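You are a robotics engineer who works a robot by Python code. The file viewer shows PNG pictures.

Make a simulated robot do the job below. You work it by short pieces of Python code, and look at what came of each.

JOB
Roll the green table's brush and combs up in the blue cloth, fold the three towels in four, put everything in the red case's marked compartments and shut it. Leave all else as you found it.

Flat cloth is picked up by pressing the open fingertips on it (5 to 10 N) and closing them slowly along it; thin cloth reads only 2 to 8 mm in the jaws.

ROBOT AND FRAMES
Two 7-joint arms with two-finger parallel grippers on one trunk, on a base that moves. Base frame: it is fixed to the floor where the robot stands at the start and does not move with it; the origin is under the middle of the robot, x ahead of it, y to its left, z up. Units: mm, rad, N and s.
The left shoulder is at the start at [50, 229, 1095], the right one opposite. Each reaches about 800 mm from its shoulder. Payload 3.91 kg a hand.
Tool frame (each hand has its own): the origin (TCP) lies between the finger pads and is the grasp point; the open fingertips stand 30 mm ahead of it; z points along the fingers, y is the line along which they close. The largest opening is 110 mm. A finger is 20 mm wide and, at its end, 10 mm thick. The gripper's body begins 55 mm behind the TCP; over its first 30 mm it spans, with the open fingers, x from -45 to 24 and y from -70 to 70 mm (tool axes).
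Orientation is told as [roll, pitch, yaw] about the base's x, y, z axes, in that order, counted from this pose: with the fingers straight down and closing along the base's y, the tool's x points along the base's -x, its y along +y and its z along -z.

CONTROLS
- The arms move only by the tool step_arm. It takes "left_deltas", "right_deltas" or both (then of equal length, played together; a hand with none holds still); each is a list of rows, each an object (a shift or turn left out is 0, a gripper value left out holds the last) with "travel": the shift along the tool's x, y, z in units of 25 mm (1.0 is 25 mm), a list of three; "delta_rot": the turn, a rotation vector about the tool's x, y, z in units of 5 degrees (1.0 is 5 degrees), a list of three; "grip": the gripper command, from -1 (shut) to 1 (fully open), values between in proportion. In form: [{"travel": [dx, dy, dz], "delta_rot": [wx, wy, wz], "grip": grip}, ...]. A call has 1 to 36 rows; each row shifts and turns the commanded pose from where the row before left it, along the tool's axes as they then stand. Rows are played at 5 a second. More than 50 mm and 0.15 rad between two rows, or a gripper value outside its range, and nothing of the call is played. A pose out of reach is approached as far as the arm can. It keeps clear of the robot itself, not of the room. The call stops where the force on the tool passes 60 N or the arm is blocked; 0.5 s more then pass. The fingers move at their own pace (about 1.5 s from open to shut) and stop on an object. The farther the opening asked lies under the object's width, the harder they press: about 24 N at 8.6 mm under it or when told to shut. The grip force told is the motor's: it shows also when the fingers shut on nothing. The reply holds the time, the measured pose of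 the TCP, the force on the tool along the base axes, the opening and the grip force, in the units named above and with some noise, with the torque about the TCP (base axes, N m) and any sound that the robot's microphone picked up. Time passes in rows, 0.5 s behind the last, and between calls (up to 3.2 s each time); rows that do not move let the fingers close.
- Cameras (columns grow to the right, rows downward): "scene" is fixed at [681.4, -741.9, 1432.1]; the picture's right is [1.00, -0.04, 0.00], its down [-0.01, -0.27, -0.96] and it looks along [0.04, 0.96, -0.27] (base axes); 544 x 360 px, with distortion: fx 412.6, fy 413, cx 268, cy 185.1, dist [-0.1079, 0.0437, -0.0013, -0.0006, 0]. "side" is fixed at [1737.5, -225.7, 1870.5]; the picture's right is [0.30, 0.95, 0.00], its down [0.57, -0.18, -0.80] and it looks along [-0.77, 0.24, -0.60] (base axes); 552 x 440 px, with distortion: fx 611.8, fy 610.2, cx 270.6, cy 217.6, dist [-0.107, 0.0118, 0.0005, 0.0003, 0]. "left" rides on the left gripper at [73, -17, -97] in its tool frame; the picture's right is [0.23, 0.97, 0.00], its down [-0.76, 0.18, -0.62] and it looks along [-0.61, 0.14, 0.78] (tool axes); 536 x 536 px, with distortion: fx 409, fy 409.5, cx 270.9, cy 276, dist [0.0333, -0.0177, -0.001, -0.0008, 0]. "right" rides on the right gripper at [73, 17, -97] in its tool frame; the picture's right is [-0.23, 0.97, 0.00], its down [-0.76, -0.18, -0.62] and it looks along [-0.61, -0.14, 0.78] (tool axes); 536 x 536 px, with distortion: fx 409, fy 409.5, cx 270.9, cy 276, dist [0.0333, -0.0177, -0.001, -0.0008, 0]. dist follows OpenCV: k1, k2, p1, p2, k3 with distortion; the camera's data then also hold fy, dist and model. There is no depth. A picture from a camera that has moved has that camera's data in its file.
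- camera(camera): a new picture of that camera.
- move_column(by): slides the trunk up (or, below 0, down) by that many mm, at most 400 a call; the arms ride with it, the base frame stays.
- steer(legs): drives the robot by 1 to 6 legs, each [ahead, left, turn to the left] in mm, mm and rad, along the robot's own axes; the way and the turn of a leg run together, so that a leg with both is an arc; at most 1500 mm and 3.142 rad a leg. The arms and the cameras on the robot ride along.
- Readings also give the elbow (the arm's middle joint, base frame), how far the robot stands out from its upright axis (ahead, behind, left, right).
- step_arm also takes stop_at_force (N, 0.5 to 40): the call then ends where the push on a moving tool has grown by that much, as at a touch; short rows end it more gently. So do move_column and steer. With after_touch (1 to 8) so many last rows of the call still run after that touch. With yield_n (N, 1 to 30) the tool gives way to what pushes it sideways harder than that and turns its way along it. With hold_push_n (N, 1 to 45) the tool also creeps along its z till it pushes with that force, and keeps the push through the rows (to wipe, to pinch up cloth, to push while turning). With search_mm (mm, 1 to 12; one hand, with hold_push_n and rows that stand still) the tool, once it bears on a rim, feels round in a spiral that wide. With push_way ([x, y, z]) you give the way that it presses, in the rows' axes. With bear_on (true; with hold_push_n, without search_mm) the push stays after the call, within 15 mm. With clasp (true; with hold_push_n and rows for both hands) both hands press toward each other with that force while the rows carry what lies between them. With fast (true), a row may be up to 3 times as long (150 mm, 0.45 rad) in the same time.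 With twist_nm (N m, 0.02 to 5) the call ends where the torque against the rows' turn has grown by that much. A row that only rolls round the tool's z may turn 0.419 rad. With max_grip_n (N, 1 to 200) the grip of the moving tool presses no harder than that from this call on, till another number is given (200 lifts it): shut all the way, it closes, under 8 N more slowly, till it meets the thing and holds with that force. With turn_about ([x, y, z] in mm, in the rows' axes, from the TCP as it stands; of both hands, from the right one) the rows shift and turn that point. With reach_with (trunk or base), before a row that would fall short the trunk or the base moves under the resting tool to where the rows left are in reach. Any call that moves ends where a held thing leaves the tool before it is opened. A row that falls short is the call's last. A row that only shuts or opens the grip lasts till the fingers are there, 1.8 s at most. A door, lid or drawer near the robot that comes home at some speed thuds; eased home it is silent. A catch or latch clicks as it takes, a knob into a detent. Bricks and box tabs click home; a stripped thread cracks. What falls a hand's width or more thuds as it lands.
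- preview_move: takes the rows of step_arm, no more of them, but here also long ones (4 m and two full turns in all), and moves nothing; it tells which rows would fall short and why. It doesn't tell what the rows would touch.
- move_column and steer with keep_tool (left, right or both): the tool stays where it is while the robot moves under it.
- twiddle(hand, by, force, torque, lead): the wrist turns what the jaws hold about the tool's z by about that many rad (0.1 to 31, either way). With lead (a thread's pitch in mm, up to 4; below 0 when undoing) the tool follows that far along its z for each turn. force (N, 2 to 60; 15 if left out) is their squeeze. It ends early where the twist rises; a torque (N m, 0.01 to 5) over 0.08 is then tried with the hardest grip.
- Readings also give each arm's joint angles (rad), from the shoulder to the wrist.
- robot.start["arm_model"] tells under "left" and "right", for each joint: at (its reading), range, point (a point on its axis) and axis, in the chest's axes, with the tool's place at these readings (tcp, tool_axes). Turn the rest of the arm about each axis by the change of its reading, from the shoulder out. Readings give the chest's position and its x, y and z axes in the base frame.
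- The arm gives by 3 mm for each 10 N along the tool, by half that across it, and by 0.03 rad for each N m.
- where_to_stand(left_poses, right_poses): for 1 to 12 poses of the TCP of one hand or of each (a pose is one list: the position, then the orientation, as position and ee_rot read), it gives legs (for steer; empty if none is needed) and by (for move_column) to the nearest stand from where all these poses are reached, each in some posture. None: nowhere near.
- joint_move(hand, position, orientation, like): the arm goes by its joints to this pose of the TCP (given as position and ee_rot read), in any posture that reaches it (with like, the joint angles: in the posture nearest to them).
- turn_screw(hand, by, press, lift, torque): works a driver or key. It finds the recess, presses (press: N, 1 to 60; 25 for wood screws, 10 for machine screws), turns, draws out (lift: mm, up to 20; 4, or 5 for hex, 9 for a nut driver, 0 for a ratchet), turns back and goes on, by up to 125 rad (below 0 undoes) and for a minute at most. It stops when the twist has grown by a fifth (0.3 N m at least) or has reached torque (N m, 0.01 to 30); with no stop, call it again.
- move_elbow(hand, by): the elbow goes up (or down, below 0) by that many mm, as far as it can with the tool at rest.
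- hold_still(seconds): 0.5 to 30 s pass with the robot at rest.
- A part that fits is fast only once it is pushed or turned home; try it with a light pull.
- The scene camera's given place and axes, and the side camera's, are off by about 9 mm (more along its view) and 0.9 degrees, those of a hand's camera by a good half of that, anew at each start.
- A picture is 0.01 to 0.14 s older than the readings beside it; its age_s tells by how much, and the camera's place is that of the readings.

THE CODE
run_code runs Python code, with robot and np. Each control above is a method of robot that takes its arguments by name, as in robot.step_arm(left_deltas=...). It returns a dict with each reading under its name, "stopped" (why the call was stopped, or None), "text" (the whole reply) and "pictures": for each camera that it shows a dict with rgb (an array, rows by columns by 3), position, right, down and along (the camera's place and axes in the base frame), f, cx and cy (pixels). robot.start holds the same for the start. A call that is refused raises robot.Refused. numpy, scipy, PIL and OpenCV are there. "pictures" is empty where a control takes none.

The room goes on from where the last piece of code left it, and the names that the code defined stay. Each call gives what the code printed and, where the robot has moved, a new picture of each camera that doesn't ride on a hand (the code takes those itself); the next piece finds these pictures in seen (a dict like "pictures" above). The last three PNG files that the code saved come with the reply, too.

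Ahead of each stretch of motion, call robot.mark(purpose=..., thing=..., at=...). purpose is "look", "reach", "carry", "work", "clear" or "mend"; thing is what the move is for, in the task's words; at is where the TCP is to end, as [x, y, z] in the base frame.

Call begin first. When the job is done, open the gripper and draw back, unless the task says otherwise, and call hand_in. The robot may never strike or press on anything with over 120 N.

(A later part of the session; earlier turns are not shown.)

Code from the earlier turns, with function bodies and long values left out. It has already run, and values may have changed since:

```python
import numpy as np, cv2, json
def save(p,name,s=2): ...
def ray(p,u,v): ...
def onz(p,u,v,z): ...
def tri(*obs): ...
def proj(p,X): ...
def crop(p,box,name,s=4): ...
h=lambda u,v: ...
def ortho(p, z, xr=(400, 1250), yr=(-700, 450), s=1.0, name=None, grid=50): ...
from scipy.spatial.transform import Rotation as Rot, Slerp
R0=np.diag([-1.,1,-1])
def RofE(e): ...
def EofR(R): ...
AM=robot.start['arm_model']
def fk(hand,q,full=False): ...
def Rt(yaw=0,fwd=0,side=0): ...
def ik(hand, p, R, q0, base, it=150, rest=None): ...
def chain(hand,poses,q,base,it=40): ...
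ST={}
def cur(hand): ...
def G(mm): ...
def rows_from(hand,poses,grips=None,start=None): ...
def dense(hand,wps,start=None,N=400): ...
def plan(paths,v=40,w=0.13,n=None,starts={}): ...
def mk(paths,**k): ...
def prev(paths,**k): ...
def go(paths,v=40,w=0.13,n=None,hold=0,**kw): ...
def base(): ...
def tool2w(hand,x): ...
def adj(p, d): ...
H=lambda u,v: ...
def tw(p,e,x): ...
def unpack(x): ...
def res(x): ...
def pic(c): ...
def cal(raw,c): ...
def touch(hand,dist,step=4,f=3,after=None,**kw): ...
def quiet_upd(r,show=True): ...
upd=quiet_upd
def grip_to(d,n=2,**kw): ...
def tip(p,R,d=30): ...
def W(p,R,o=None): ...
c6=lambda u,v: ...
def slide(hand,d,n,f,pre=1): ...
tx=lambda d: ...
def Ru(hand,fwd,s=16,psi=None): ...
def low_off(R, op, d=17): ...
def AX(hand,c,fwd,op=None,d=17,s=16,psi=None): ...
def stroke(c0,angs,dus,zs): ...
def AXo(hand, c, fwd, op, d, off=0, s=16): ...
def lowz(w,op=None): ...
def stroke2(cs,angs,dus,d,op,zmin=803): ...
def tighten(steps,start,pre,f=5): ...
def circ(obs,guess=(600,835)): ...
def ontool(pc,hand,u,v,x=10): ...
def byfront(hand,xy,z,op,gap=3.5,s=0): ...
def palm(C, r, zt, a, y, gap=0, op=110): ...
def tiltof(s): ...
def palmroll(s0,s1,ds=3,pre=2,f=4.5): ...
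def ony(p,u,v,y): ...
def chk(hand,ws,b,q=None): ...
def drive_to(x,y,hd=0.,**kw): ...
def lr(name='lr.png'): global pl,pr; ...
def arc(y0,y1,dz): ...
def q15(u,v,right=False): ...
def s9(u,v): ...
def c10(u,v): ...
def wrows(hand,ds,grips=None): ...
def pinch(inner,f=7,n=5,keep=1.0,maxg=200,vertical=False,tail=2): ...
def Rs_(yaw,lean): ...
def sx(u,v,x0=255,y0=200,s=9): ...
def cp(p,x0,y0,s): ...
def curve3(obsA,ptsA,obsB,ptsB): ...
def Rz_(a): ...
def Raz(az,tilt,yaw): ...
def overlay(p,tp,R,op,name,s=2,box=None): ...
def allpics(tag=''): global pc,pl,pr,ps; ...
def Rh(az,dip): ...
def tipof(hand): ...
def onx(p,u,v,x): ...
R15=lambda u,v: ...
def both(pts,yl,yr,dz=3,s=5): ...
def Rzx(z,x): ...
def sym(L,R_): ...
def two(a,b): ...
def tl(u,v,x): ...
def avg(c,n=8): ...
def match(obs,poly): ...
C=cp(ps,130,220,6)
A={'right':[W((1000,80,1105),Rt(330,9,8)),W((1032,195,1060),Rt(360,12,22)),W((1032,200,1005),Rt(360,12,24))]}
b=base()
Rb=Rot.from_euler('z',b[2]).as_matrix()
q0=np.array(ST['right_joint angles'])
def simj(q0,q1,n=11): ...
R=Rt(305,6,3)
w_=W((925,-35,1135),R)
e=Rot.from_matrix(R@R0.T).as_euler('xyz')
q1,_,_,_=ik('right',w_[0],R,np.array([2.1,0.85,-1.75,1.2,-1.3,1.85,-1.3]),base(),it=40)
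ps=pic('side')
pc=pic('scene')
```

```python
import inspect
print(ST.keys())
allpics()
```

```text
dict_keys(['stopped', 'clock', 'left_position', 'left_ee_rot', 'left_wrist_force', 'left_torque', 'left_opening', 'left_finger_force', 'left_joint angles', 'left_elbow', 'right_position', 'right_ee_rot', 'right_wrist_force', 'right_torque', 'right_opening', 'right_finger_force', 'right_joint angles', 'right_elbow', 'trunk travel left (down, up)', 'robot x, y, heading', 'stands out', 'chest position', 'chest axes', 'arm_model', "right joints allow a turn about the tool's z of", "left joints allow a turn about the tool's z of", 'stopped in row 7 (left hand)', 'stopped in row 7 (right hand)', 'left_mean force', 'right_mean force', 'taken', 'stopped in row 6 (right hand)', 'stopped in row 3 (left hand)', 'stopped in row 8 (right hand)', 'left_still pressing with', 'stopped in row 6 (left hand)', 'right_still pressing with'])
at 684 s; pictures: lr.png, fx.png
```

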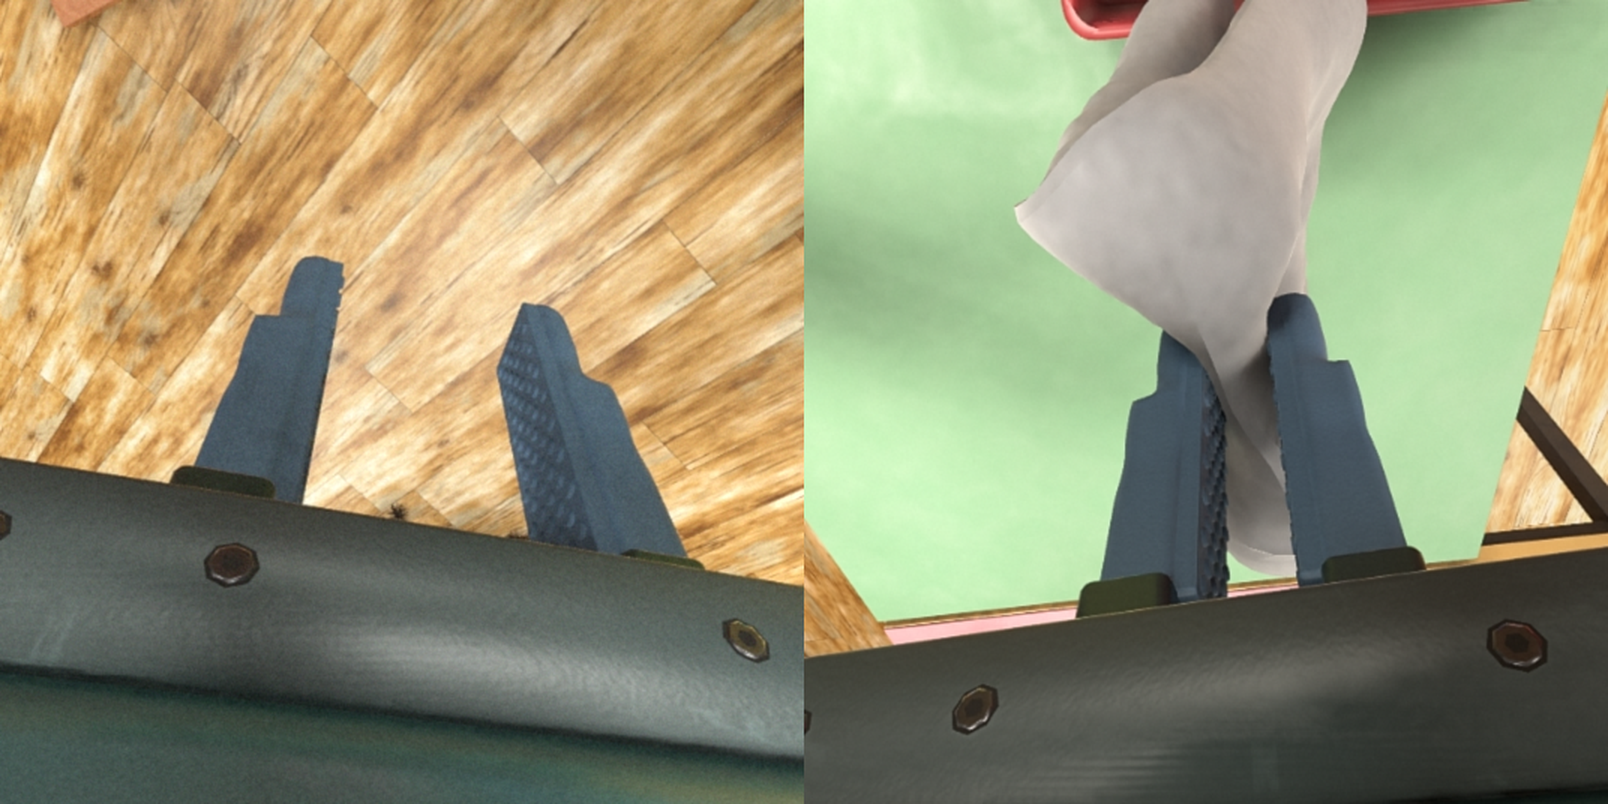

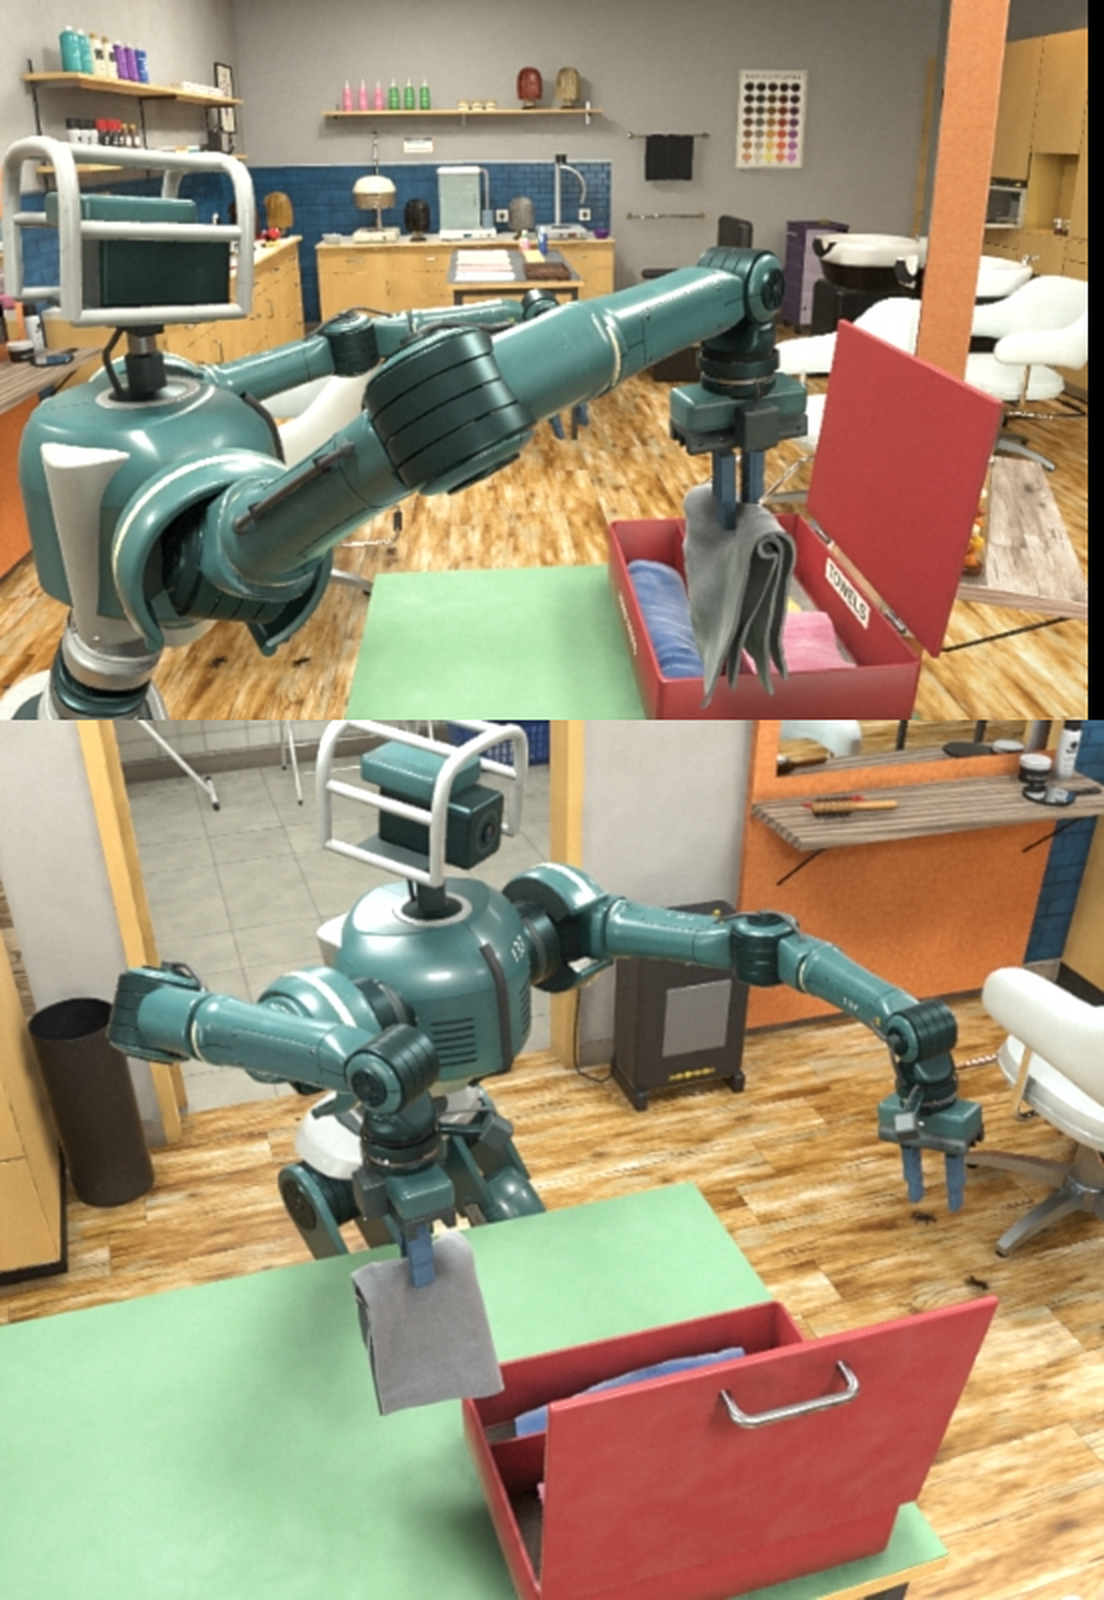

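```python
print(np.round(AM['right']['range'],2))
print(np.round(AM['right']['axis'],2))
print(np.round(AM['right']['point'],0), AM['right']['at'])
b=base();Rb=Rot.from_euler('z',b[2]).as_matrix();print(b, ST['trunk travel left (down, up)'])
q0=np.array(ST['right_joint angles']);print(q0,ST['right_elbow'],tipof('right'))
def jpath(q0,q1,n=21,hand='right',bb=None):
    bb=bb or base();Rb=Rot.from_euler('z',bb[2]).as_matrix();o=np.array([bb[0],bb[1],bb[3]])
    P=[];Z=[];E=[]
    for t in np.linspace(0,1,n):
        T,RT,pts,axs=fk(hand,q0+(q1-q0)*t,True);P.append(Rb@T+o);Z.append(Rb@RT[:,2]);E.append(Rb@pts[3]+o)
    return np.array(P),np.array(Z),np.array(E)
res=[]
for x in (800,850,900,950):
  for y in (-260,-200,-140,-80):
    for z in (1050,1100,1150):
      for yaw in (280,310):
        w=W((x,y,z),Rt(yaw,4,0))
        for qs in ([2.6,1.0,-2.4,1.4,-1.0,1.6,-1.0],[1.6,1.1,-1.3,1.4,-1.3,1.6,-1.0],[0.8,1.3,-0.6,1.4,-1.3,1.6,-1.0]):
            q,e,ea,el=ik('right',w[0],w[1],np.array(qs),b,it=60)
            if e>2 or ea>1 or q[1]>1.55: continue
            P,Z,E=jpath(q0,q)
            sink=min(P[0,2],P[-1,2])-P[:,2].min()
            d=P[-1]-P[0];t=np.clip((P-P[0])@d/(d@d+1e-9),0,1);dev=np.linalg.norm(P-P[0]-np.outer(t,d),axis=1).max()
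            res.append((sink,dev,P[:,2].min(),x,y,z,yaw,q,np.degrees(np.arccos(-Z[:,2])).max()))
res.sort(key=lambda r:r[1]+2*r[0])
for r in res[:25]: print(np.round(r[:3]),r[3:7],r[7].round(2),round(r[8]))
```

```text
[[-1.15  2.97]
 [-0.4   2.57]
 [-2.57  2.57]
 [ 0.03  2.51]
 [-2.86  2.86]
 [-2.01  2.01]
 [-3.    3.  ]]
[[ 0.   -1.    0.  ]
 [ 0.85  0.   -0.52]
 [ 0.46 -0.45  0.76]
 [-0.66  0.4   0.64]
 [ 0.61  0.78  0.15]
 [-0.79  0.62 -0.01]
 [ 0.   -0.01 -1.  ]]
[[  50. -165.    0.]
 [  50. -229.    0.]
 [  93. -271.   71.]
 [ 205. -352.  239.]
 [ 272. -287.  269.]
 [ 396. -128.  299.]
 [ 397. -128.  244.]] [2.59618, 0.46635, -2.02895, 1.52542, -0.70407, 1.72578, -2.23001]
(299.7, 45.8, 0.515, 1093.0) [-313.0, 190.0]
[-0.394  2.267  0.529  1.447 -0.988  1.611 -0.998] [654.0, -282.1, 1277.1] [ 899.19181638  -90.53449407 1098.98063255]
[  52.  122. 1028.] (900, -200, 1050, 280) [ 2.09  1.37 -1.61  1.52 -1.53  1.98 -1.08] 13
[  52.  122. 1028.] (900, -200, 1050, 310) [ 2.09  1.37 -1.61  1.52 -1.53  1.98 -1.6 ] 13
[  53.  122. 1027.] (900, -200, 1050, 310) [ 2.11  1.37 -1.64  1.52 -1.53  1.98 -1.6 ] 13
[  53.  122. 1027.] (900, -200, 1050, 280) [ 2.11  1.37 -1.64  1.52 -1.53  1.98 -1.08] 13
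[  53.  122. 1027.] (900, -200, 1050, 310) [ 2.12  1.37 -1.66  1.52 -1.52  1.98 -1.6 ] 13
[  53.  122. 1027.] (900, -200, 1050, 280) [ 2.12  1.37 -1.66  1.52 -1.52  1.98 -1.08] 13
[  48.  139. 1032.] (850, -140, 1050, 280) [ 2.11  1.35 -1.62  1.77 -1.41  1.98 -0.8 ] 14
[  48.  139. 1032.] (850, -140, 1050, 310) [ 2.11  1.35 -1.62  1.77 -1.41  1.98 -1.32] 14
[  48.  139. 1032.] (850, -140, 1050, 310) [ 2.13  1.35 -1.64  1.77 -1.41  1.97 -1.32] 14
[  48.  139. 1032.] (850, -140, 1050, 280) [ 2.13  1.35 -1.64  1.77 -1.41  1.97 -0.8 ] 14
[  49.  140. 1031.] (850, -140, 1050, 310) [ 2.14  1.35 -1.66  1.77 -1.41  1.97 -1.32] 14
[  49.  140. 1031.] (850, -140, 1050, 280) [ 2.14  1.35 -1.66  1.77 -1.41  1.97 -0.8 ] 14
[  67.  120. 1013.] (950, -260, 1050, 280) [ 2.11  1.31 -1.67  1.2  -1.63  1.95 -1.37] 14
[  67.  120. 1013.] (950, -260, 1050, 310) [ 2.11  1.31 -1.67  1.2  -1.63  1.95 -1.9 ] 14
[  68.  121. 1012.] (950, -260, 1050, 280) [ 2.13  1.31 -1.69  1.2  -1.62  1.94 -1.37] 14
[  68.  121. 1012.] (950, -260, 1050, 310) [ 2.13  1.31 -1.7   1.2  -1.62  1.94 -1.9 ] 14
[  69.  121. 1011.] (950, -260, 1050, 280) [ 2.14  1.31 -1.71  1.2  -1.62  1.94 -1.37] 14
[  69.  121. 1011.] (950, -260, 1050, 310) [ 2.14  1.31 -1.71  1.2  -1.62  1.94 -1.9 ] 14
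[  48.  165. 1032.] (800, -80, 1050, 280) [ 2.17  1.27 -1.67  1.95 -1.29  1.92 -0.52] 17
[  48.  165. 1032.] (800, -80, 1050, 310) [ 2.17  1.27 -1.67  1.95 -1.29  1.92 -1.05] 18
[  48.  165. 1032.] (800, -80, 1050, 310) [ 2.18  1.27 -1.68  1.95 -1.29  1.92 -1.05] 18
[  48.  165. 1032.] (800, -80, 1050, 280) [ 2.18  1.27 -1.68  1.95 -1.29  1.92 -0.52] 18
[  48.  165. 1032.] (800, -80, 1050, 310) [ 2.19  1.27 -1.69  1.95 -1.28  1.92 -1.05] 18
[  48.  165. 1032.] (800, -80, 1050, 280) [ 2.19  1.27 -1.69  1.95 -1.28  1.92 -0.52] 18
[  67.  158. 1013.] (900, -140, 1050, 310) [ 2.13  1.25 -1.72  1.55 -1.45  1.91 -1.46] 16
at 684 s; pictures: none, as the robot has not moved
```

```python
res=[]
for x in (840,860,880,900):
  for y in (-220,-200,-180,-160,-140):
    for z in (1030,1045,1060):
        w=W((x,y,z),Rt(290,4,0))
        q,e,ea,el=ik('right',w[0],w[1],np.array([2.1,1.37,-1.6,1.5,-1.5,1.9,-1.2]),b,it=60)
        if e>2 or ea>1 or q[1]>1.55: continue
        P,Z,E=jpath(q0,q)
        sink=min(P[0,2],P[-1,2])-P[:,2].min()
        d=P[-1]-P[0];t=np.clip((P-P[0])@d/(d@d+1e-9),0,1);dev=np.linalg.norm(P-P[0]-np.outer(t,d),axis=1).max()
        res.append((sink,dev,P[:,2].min(),x,y,z,q,np.degrees(np.arccos(-Z[:,2])).max()))
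res.sort(key=lambda r:r[1]+2*r[0])
for r in res[:16]: print(np.round(r[:3]),r[3:6],r[6].round(2),round(r[7]))
simj(q0,res[0][6])
```

```text
[  24.  103. 1036.] (860, -200, 1030) [ 1.93  1.49 -1.45  1.74 -1.51  1.99 -1.15] 8
[  27.  100. 1033.] (880, -220, 1030) [ 1.95  1.48 -1.47  1.63 -1.55  1.99 -1.25] 9
[  23.  109. 1037.] (840, -180, 1030) [ 1.94  1.49 -1.44  1.83 -1.46  1.99 -1.05] 9
[  30.  116. 1030.] (860, -180, 1030) [ 1.99  1.45 -1.52  1.75 -1.49  1.97 -1.1 ] 10
[  32.  112. 1028.] (880, -200, 1030) [ 1.99  1.44 -1.53  1.65 -1.53  1.97 -1.2 ] 10
[  28.  123. 1031.] (840, -160, 1030) [ 2.    1.45 -1.52  1.84 -1.44  1.97 -0.99] 10
[  35.  110. 1024.] (900, -220, 1030) [ 2.    1.43 -1.56  1.54 -1.56  1.96 -1.3 ] 10
[  39.  117. 1036.] (860, -180, 1045) [ 2.07  1.43 -1.57  1.72 -1.47  2.   -1.1 ] 11
[  41.  112. 1034.] (880, -200, 1045) [ 2.07  1.42 -1.58  1.62 -1.52  2.   -1.2 ] 11
[  37.  123. 1038.] (840, -160, 1045) [ 2.08  1.42 -1.57  1.81 -1.42  2.   -0.99] 12
[  37.  124. 1023.] (880, -180, 1030) [ 2.03  1.41 -1.59  1.66 -1.5   1.95 -1.14] 11
[  35.  129. 1025.] (860, -160, 1030) [ 2.03  1.41 -1.58  1.76 -1.46  1.95 -1.04] 11
[  45.  111. 1030.] (900, -220, 1045) [ 2.08  1.41 -1.6   1.52 -1.56  1.99 -1.3 ] 11
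[  40.  121. 1019.] (900, -200, 1030) [ 2.03  1.4  -1.6   1.56 -1.54  1.94 -1.24] 11
[  34.  137. 1026.] (840, -140, 1030) [ 2.04  1.4  -1.58  1.84 -1.42  1.94 -0.94] 12
[  44.  129. 1031.] (860, -160, 1045) [ 2.1   1.39 -1.62  1.73 -1.45  1.98 -1.05] 13
0.0 [ 899.  -92. 1099.] z axis [ 0.07  0.01 -1.  ] elbow [ 653. -283. 1277.]
0.1 [ 893. -164. 1114.] z axis [ 0.11 -0.01 -0.99] elbow [ 621. -322. 1273.]
0.2 [ 879. -223. 1113.] z axis [ 0.12  0.   -0.99] elbow [ 593. -355. 1256.]
0.3 [ 864. -266. 1097.] z axis [ 0.11  0.03 -0.99] elbow [ 574. -382. 1230.]
0.4 [ 850. -290. 1073.] z axis [ 0.08  0.07 -0.99] elbow [ 563. -401. 1199.]
0.5 [ 843. -296. 1047.] z axis [ 0.05  0.11 -0.99] elbow [ 562. -411. 1167.]
0.6 [ 840. -287. 1025.] z axis [ 0.02  0.14 -0.99] elbow [ 571. -414. 1138.]
0.7 [ 842. -268. 1010.] z axis [ 0.    0.14 -0.99] elbow [ 586. -410. 1116.]
0.8 [ 848. -244. 1006.] z axis [-0.    0.12 -0.99] elbow [ 605. -401. 1103.]
0.9 [ 854. -220. 1013.] z axis [ 0.02  0.07 -1.  ] elbow [ 626. -389. 1102.]
1.0 [ 860. -200. 1030.] z axis [ 0.07 -0.   -1.  ] elbow [ 644. -376. 1111.]
at 684 s; pictures: none, as the robot has not moved
```

```python
w=W((872,-200,1038),Rt(292,4,0))
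q,e,ea,el=ik('right',w[0],w[1],np.array([2.0,1.45,-1.5,1.7,-1.5,1.95,-1.2]),b,it=60);print(q.round(2),e,ea)
P,Z,E=jpath(q0,q);print('sink',min(P[0,2],P[-1,2])-P[:,2].min())
eul=Rot.from_matrix(w[1]@R0.T).as_euler('xyz')
robot.mark(purpose='mend',thing='grey towel (arm posture for reaching the case)',at=[float(v) for v in w[0]])
try:
    r=robot.joint_move(hand='right',position=[float(v) for v in w[0]],orientation=[float(v) for v in eul],like=[float(v) for v in q]);upd(r)
    print(ST['right_elbow'],base())
except robot.Refused as ex: print('refused',ex)
allpics()
```

```text
[ 2.01  1.45 -1.52  1.67 -1.51  2.   -1.21] 2.5460839292419616e-13 3.086350998190124e-14
sink 33.23120870535331
t 689.3 stopped: None base [301.0, 47.9, 0.515] chest z 1093.0
  left [803.4, 541.8, 988.9] [-15.9  -0.1 119.4] F [0.2, 0.4, -0.7] open 40.3 grip 0.2 q [ 1.71  0.26 -1.59  0.68 -1.61  1.44 -1.14]
  right [870.0, -200.0, 1067.8] [  3.7  -1.3 -68.2] F [0.2, -0.3, -0.8] open 12.3 grip 17.4 q [ 2.06  1.46 -1.58  1.67 -1.51  1.99 -1.22]
[650.3, -370.0, 1118.9] (299.7, 46.0, 0.515, 1093.0)
Traceback (most recent call last):
  File "code280", line 10, in <module>
    allpics()
    ~~~~~~~^^
  File "code171", line 5, in allpics
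    lr();ps=pic('side');pc=pic('scene')
    ~~^^
  File "code136", line 4, in lr
    pl=pic('left');pr=pic('right')
  File "code12", line 4, in pic
    raw=robot.camera(camera=c)['pictures'][c];q=adj(raw,CAL[c]);q['raw']=raw;q['cam']=c;P[c]=q;return q
                                                                                        ~^^^
IndexError: only integers, slices (`:`), ellipsis (`...`), numpy.newaxis (`None`) and integer or boolean arrays are valid indices
at 690 s; pictures: scene, side
```

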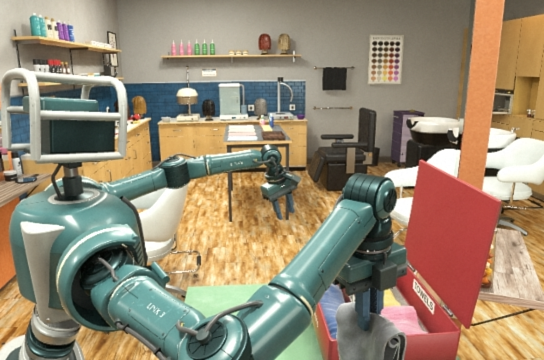

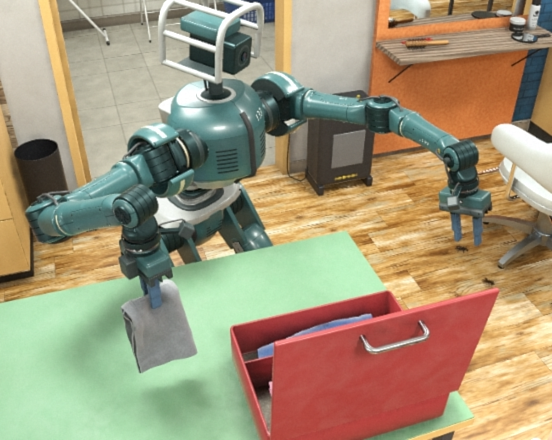

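```python
P={}
allpics()
wps=[W((925,-130,1090),Rt(300,6,2)),W((965,-30,1110),Rt(315,8,5)),W((1000,80,1105),Rt(335,9,9)),W((1030,190,1075),Rt(360,12,22))]
chk('right',wps+[W((1032,200,1005),Rt(360,12,24)),W((1032,160,945),Rt(360,12,22)),W((1032,110,895),Rt(360,10,20)),W((1032,62,868),Rt(360,8,20))],base())
prev({'right':wps+[W((1032,200,1005),Rt(360,12,24)),W((1032,160,945),Rt(360,12,22)),W((1032,110,895),Rt(360,10,20)),W((1032,62,868),Rt(360,8,20))]},v=40)
```

```text
right [ 922. -131. 1120.] [ 2.23  1.15 -1.78  1.38 -1.43  1.91 -1.35] 0.0 0.0
  right [ 961.  -33. 1140.] [ 2.17  0.85 -1.8   1.12 -1.36  1.79 -1.58] 0.0 0.0
  right [ 995.   75. 1134.] [ 2.02  0.52 -1.71  0.73 -1.36  1.7  -1.97] 0.0 0.0
  right [1024.  179. 1102.] [ 1.86  0.26 -1.47  0.36 -1.45  1.49 -2.46] 0.0 0.0
  right [1026.  188. 1032.] [ 1.72  0.39 -1.46  0.63 -1.47  1.34 -2.35] 0.0 0.0
  right [1026.  149.  972.] [ 1.62  0.56 -1.47  0.85 -1.51  1.27 -2.3 ] 0.0 0.0
  right [1027.  100.  923.] [ 1.53  0.68 -1.46  0.94 -1.52  1.25 -2.36] 0.0 0.0
  right [1028.   52.  896.] [ 1.46  0.78 -1.41  0.97 -1.5   1.26 -2.44] 0.0 0.0
20 rows: every row is in reach
at 690 s; pictures: scene, side, lr.png, fx.png
```

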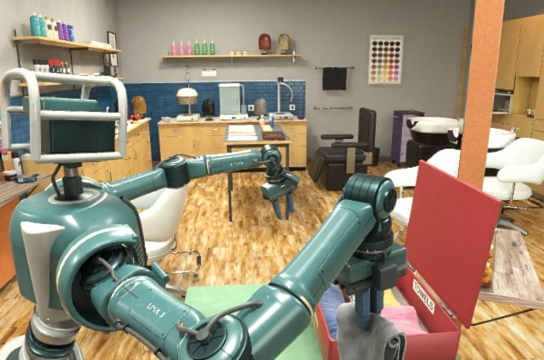

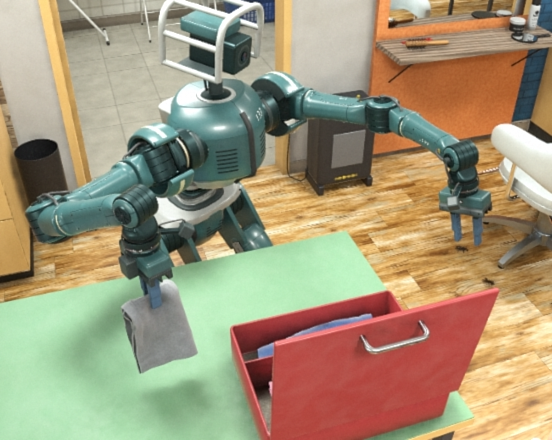

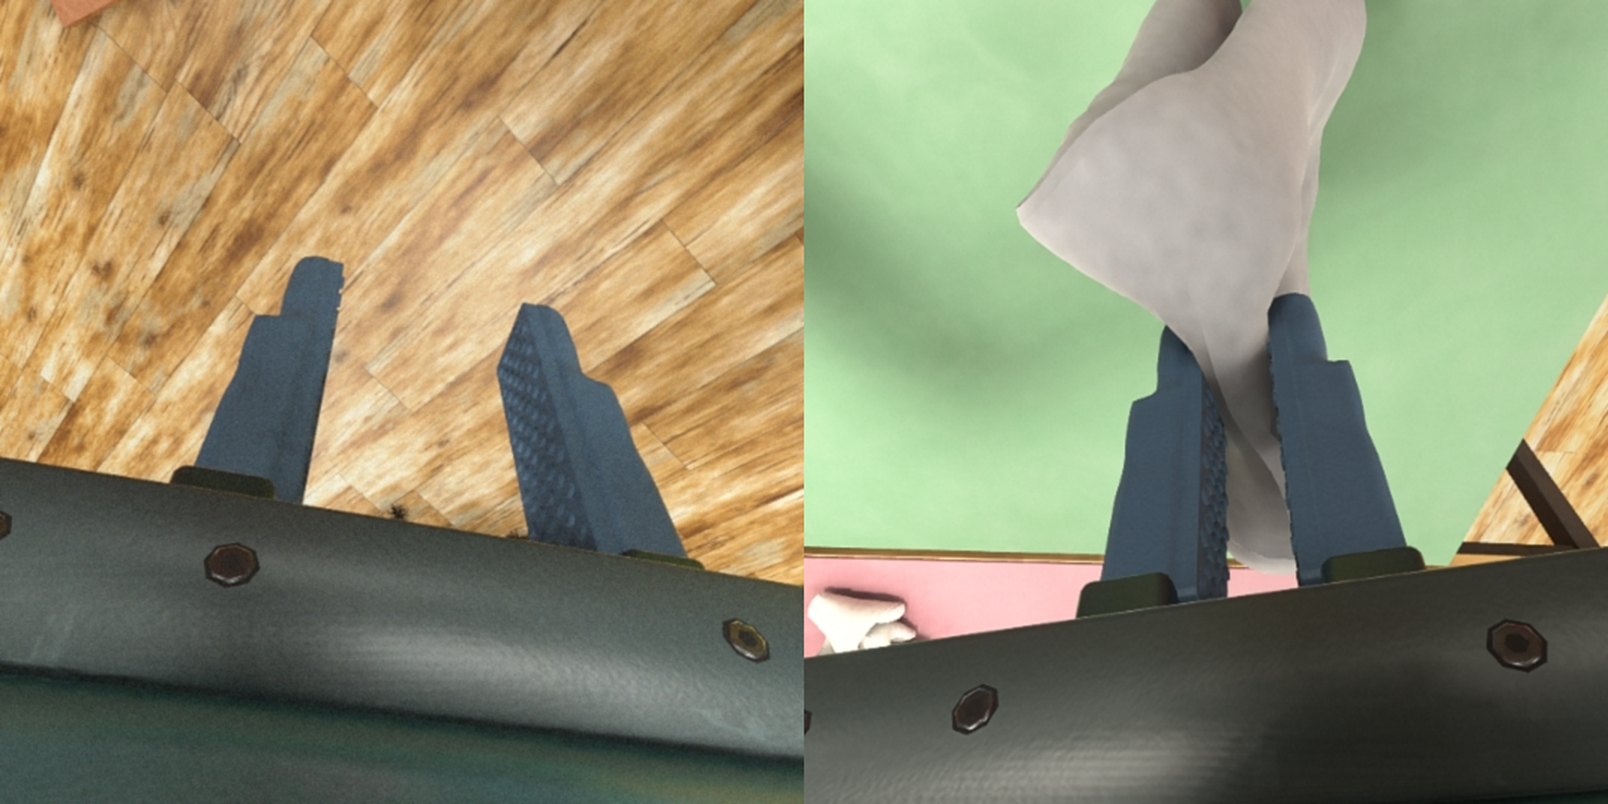

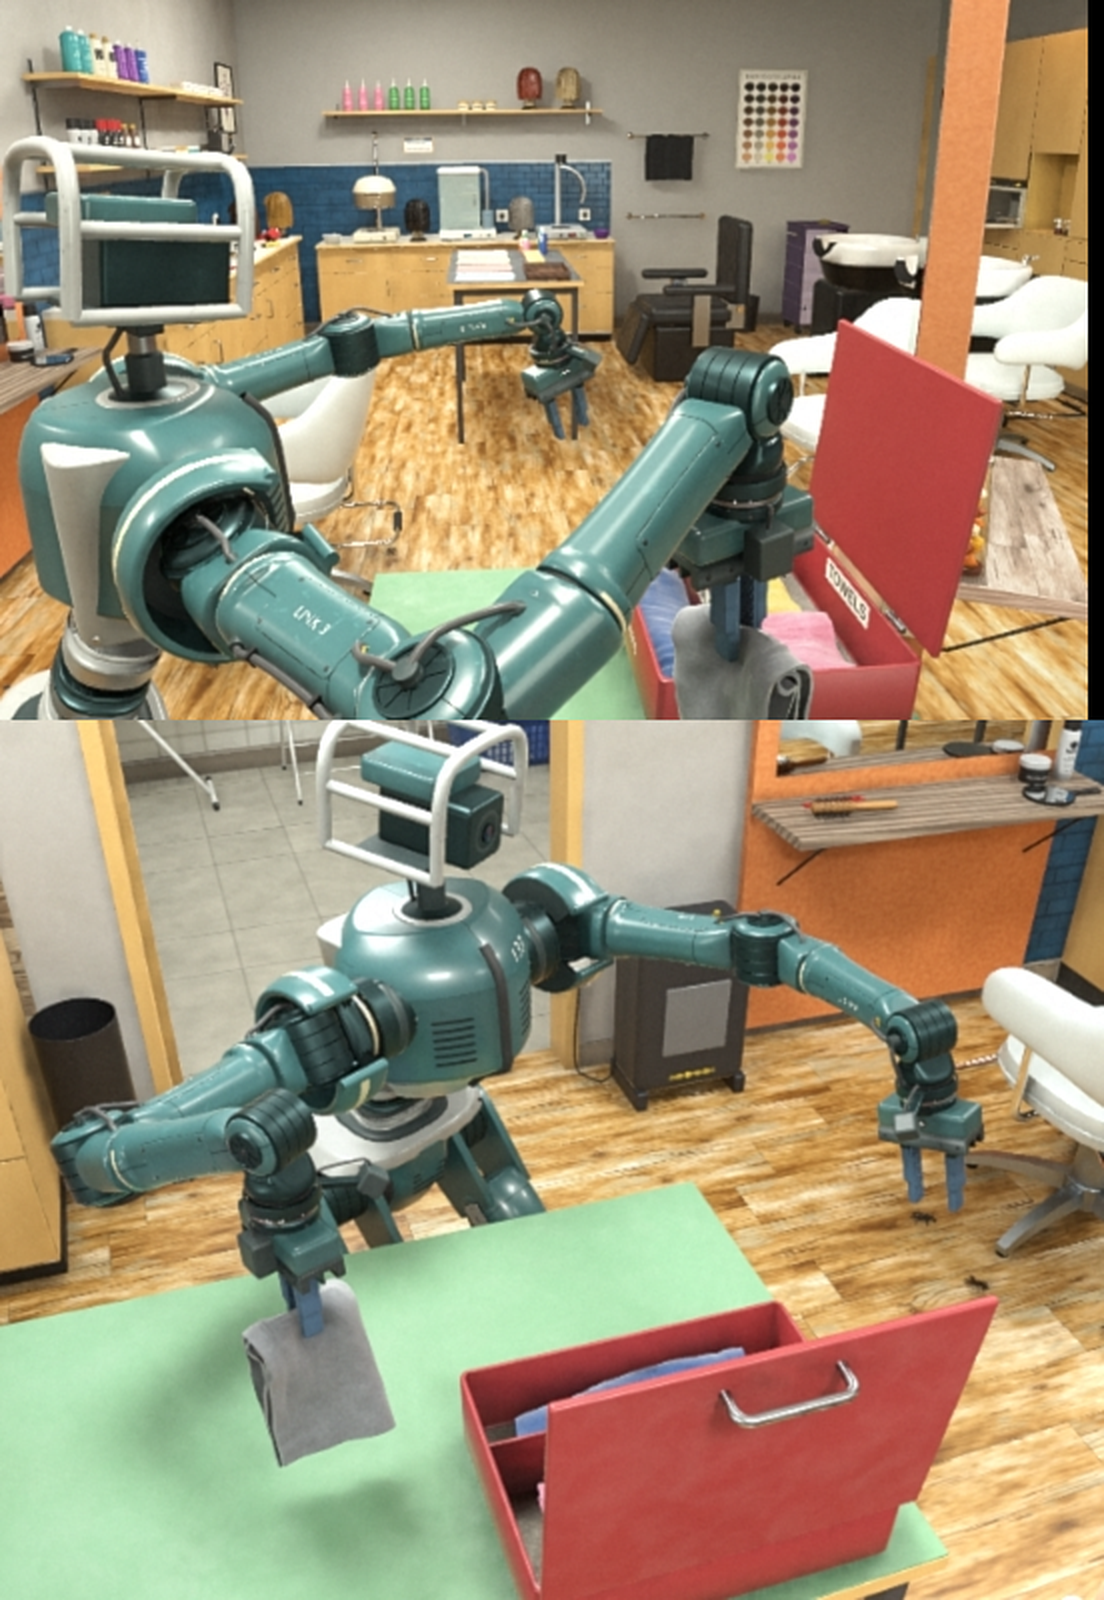

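```python
robot.mark(purpose='carry',thing='grey towel',at=[1028,52,896])
go({'right':wps},v=36)
allpics()
crop(pc,(300,170,500,360),'c.png',5)
```

```text
t 693.4 stopped: None base [301.0, 47.9, 0.515] chest z 1092.7
  left [803.5, 541.6, 988.9] [-15.9  -0.1 119.4] F [0.1, 0.3, -0.8] open 40.3 grip 0.1 q [ 1.71  0.25 -1.59  0.68 -1.61  1.44 -1.14]
  right [1022.3, 179.1, 1101.4] [ 22.2 -11.1  -4.3] F [0.3, -0.5, -0.9] open 12.0 grip 16.8 q [ 1.85  0.28 -1.45  0.39 -1.48  1.5  -2.45]
  miss right [-1.5  0.1 -0.8]
at 695 s; pictures: scene, side, lr.png, fx.png, c.png
```

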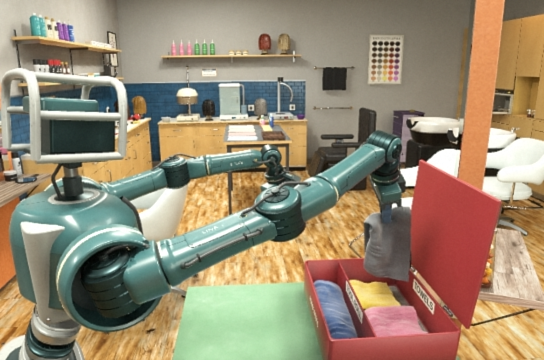

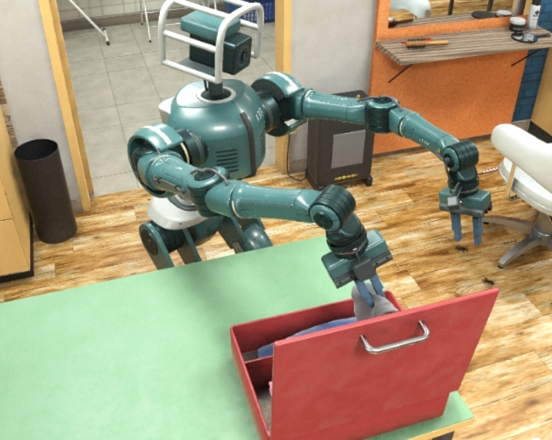

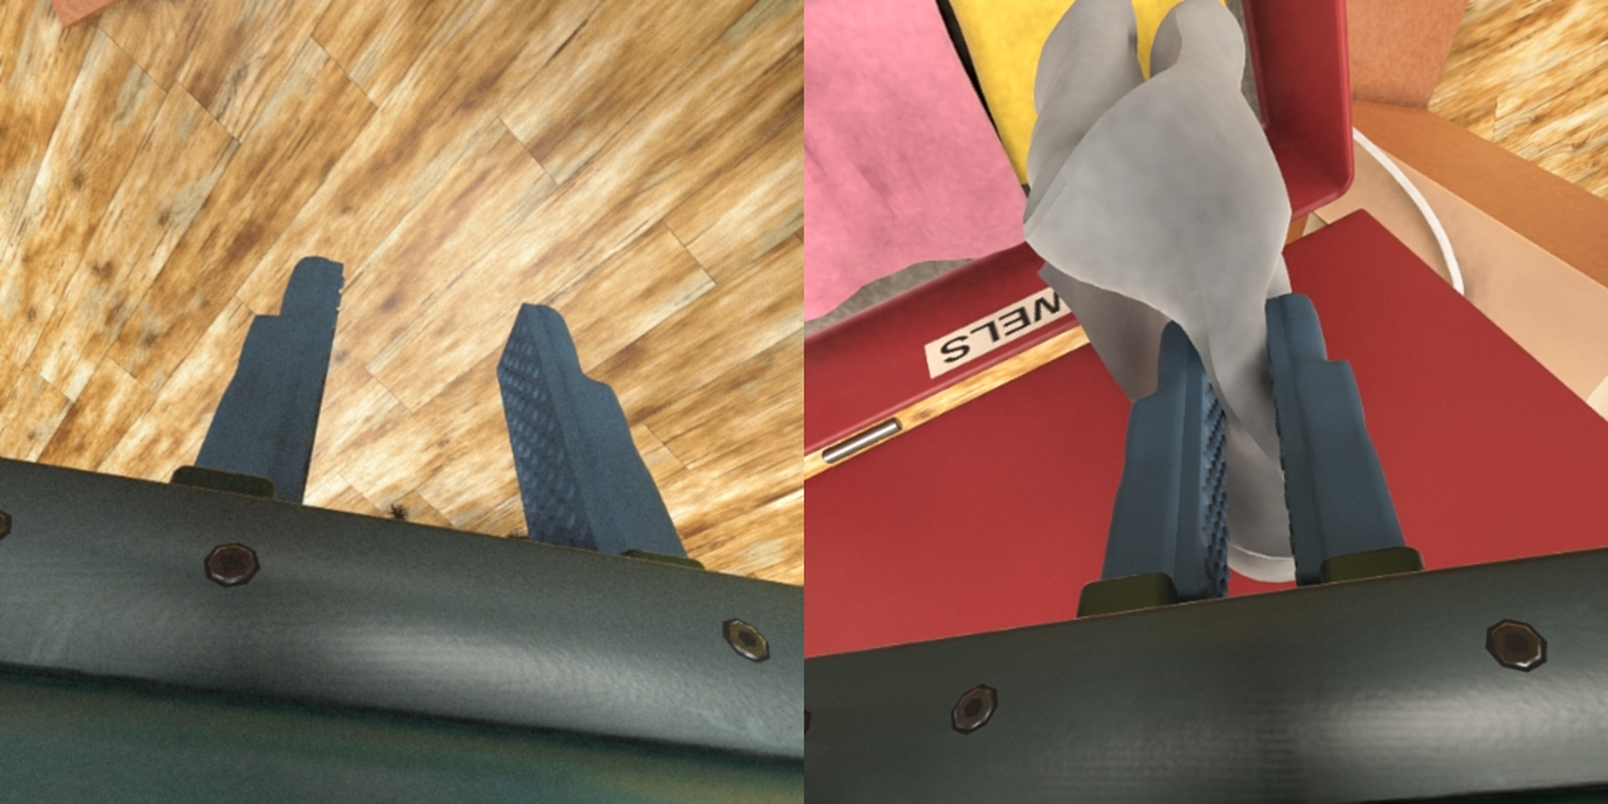

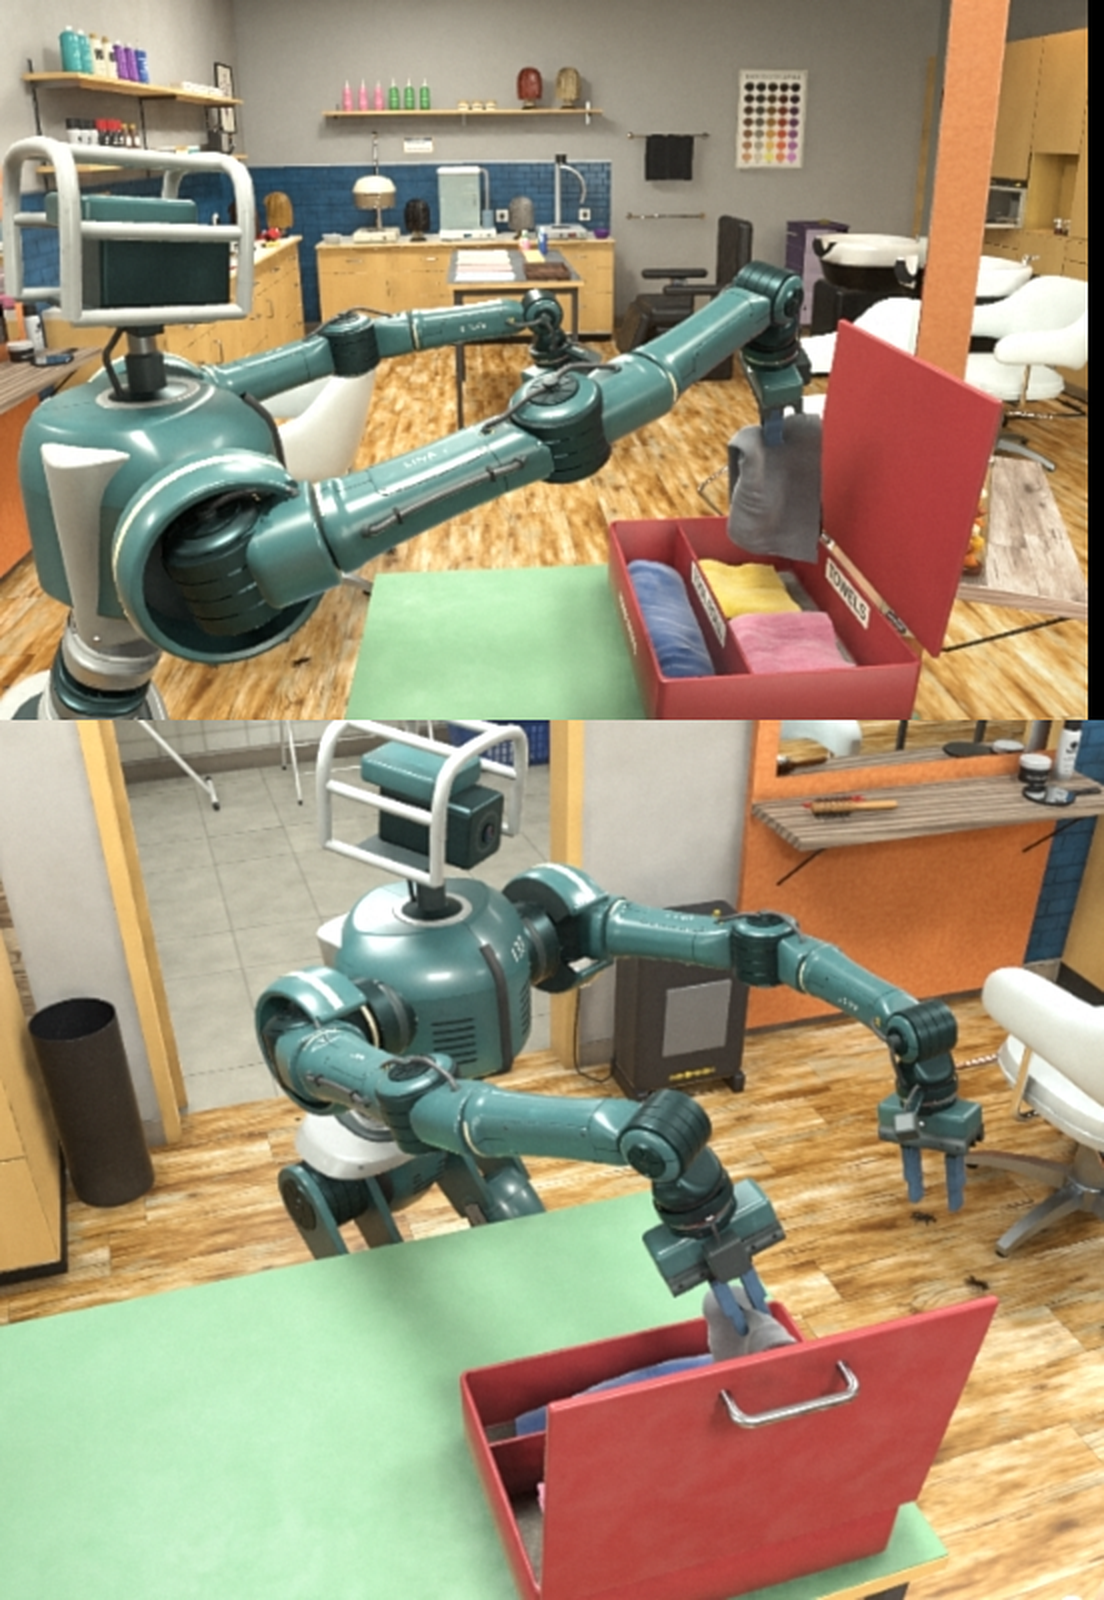

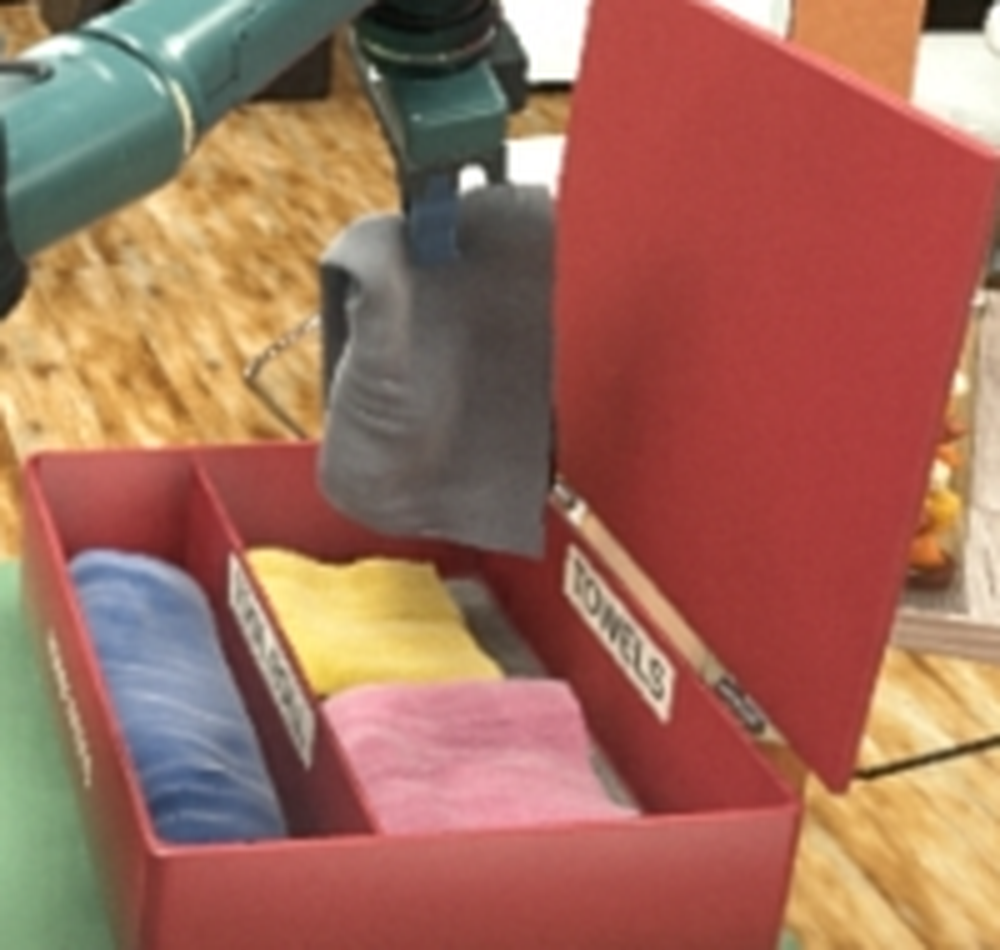

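```python
for nm,(u,v) in dict(hemL=(325,495),hemR=(540,555),topL=(322,265),topR=(553,190),tip=(438,262)).items():
    uv=(300+u/5,170+v/5)
    print(nm,[ony(pc,uv,y).round() if True else 0 for y in (170,200,230)])
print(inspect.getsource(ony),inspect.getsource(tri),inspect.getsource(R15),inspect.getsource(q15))
```

```text
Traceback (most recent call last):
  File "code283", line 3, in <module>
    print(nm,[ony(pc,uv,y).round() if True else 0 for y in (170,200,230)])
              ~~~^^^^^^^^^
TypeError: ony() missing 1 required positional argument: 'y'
at 695 s; pictures: none, as the robot has not moved
```

```python
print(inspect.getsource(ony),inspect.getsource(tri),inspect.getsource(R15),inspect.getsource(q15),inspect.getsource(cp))
for nm,(u,v) in dict(hemL=(325,495),hemR=(540,555),topL=(322,265),topR=(553,190),tip=(438,262)).items():
    print(nm,[ony(pc,300+u/5,170+v/5,y).round() for y in (170,200,230)])
```

```text
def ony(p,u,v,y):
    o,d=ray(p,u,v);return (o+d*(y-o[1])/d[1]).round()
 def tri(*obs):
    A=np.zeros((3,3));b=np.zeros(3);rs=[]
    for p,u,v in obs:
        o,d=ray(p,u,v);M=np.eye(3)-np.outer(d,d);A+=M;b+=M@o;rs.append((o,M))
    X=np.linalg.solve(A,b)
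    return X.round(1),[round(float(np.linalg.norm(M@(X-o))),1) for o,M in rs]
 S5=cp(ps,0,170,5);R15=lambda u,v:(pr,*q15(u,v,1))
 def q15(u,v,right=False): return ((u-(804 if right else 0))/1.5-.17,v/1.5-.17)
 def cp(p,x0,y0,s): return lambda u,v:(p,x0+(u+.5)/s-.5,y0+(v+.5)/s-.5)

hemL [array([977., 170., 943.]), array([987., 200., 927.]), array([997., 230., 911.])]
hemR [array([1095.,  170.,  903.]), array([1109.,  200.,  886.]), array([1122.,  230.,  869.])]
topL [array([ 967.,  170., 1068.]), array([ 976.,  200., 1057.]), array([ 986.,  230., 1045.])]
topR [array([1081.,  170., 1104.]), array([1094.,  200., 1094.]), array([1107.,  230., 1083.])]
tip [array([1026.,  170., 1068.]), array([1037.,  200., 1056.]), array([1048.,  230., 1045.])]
at 695 s; pictures: none, as the robot has not moved
```

```python
wps=[W((1028,214,1018),Rt(360,11,24)),W((1028,188,968),Rt(360,10,23)),W((1029,147,922),Rt(360,8,22)),W((1030,103,889),Rt(360,6,22)),W((1030,70,874),Rt(360,5,22))]
prev({'right':wps},v=20)
go({'right':wps},v=20)
allpics()
crop(pc,(300,170,500,360),'c.png',5)
```

```text
15 rows: every row is in reach
t 698.4 stopped: None base [301.0, 47.9, 0.515] chest z 1092.7
  left [803.4, 541.9, 988.7] [-15.9  -0.1 119.4] F [0.2, 0.5, -0.8] open 40.3 grip 0.1 q [ 1.71  0.25 -1.59  0.68 -1.61  1.44 -1.14]
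  right [1027.4, 59.8, 901.4] [22.3 -4.8 -2. ] F [0.2, -0.2, -0.5] open 12.0 grip 17.0 q [ 1.47  0.75 -1.42  0.91 -1.43  1.28 -2.49]
  miss right [ 0.   1.  -0.3]
at 699 s; pictures: scene, side, lr.png, fx.png, c.png
```

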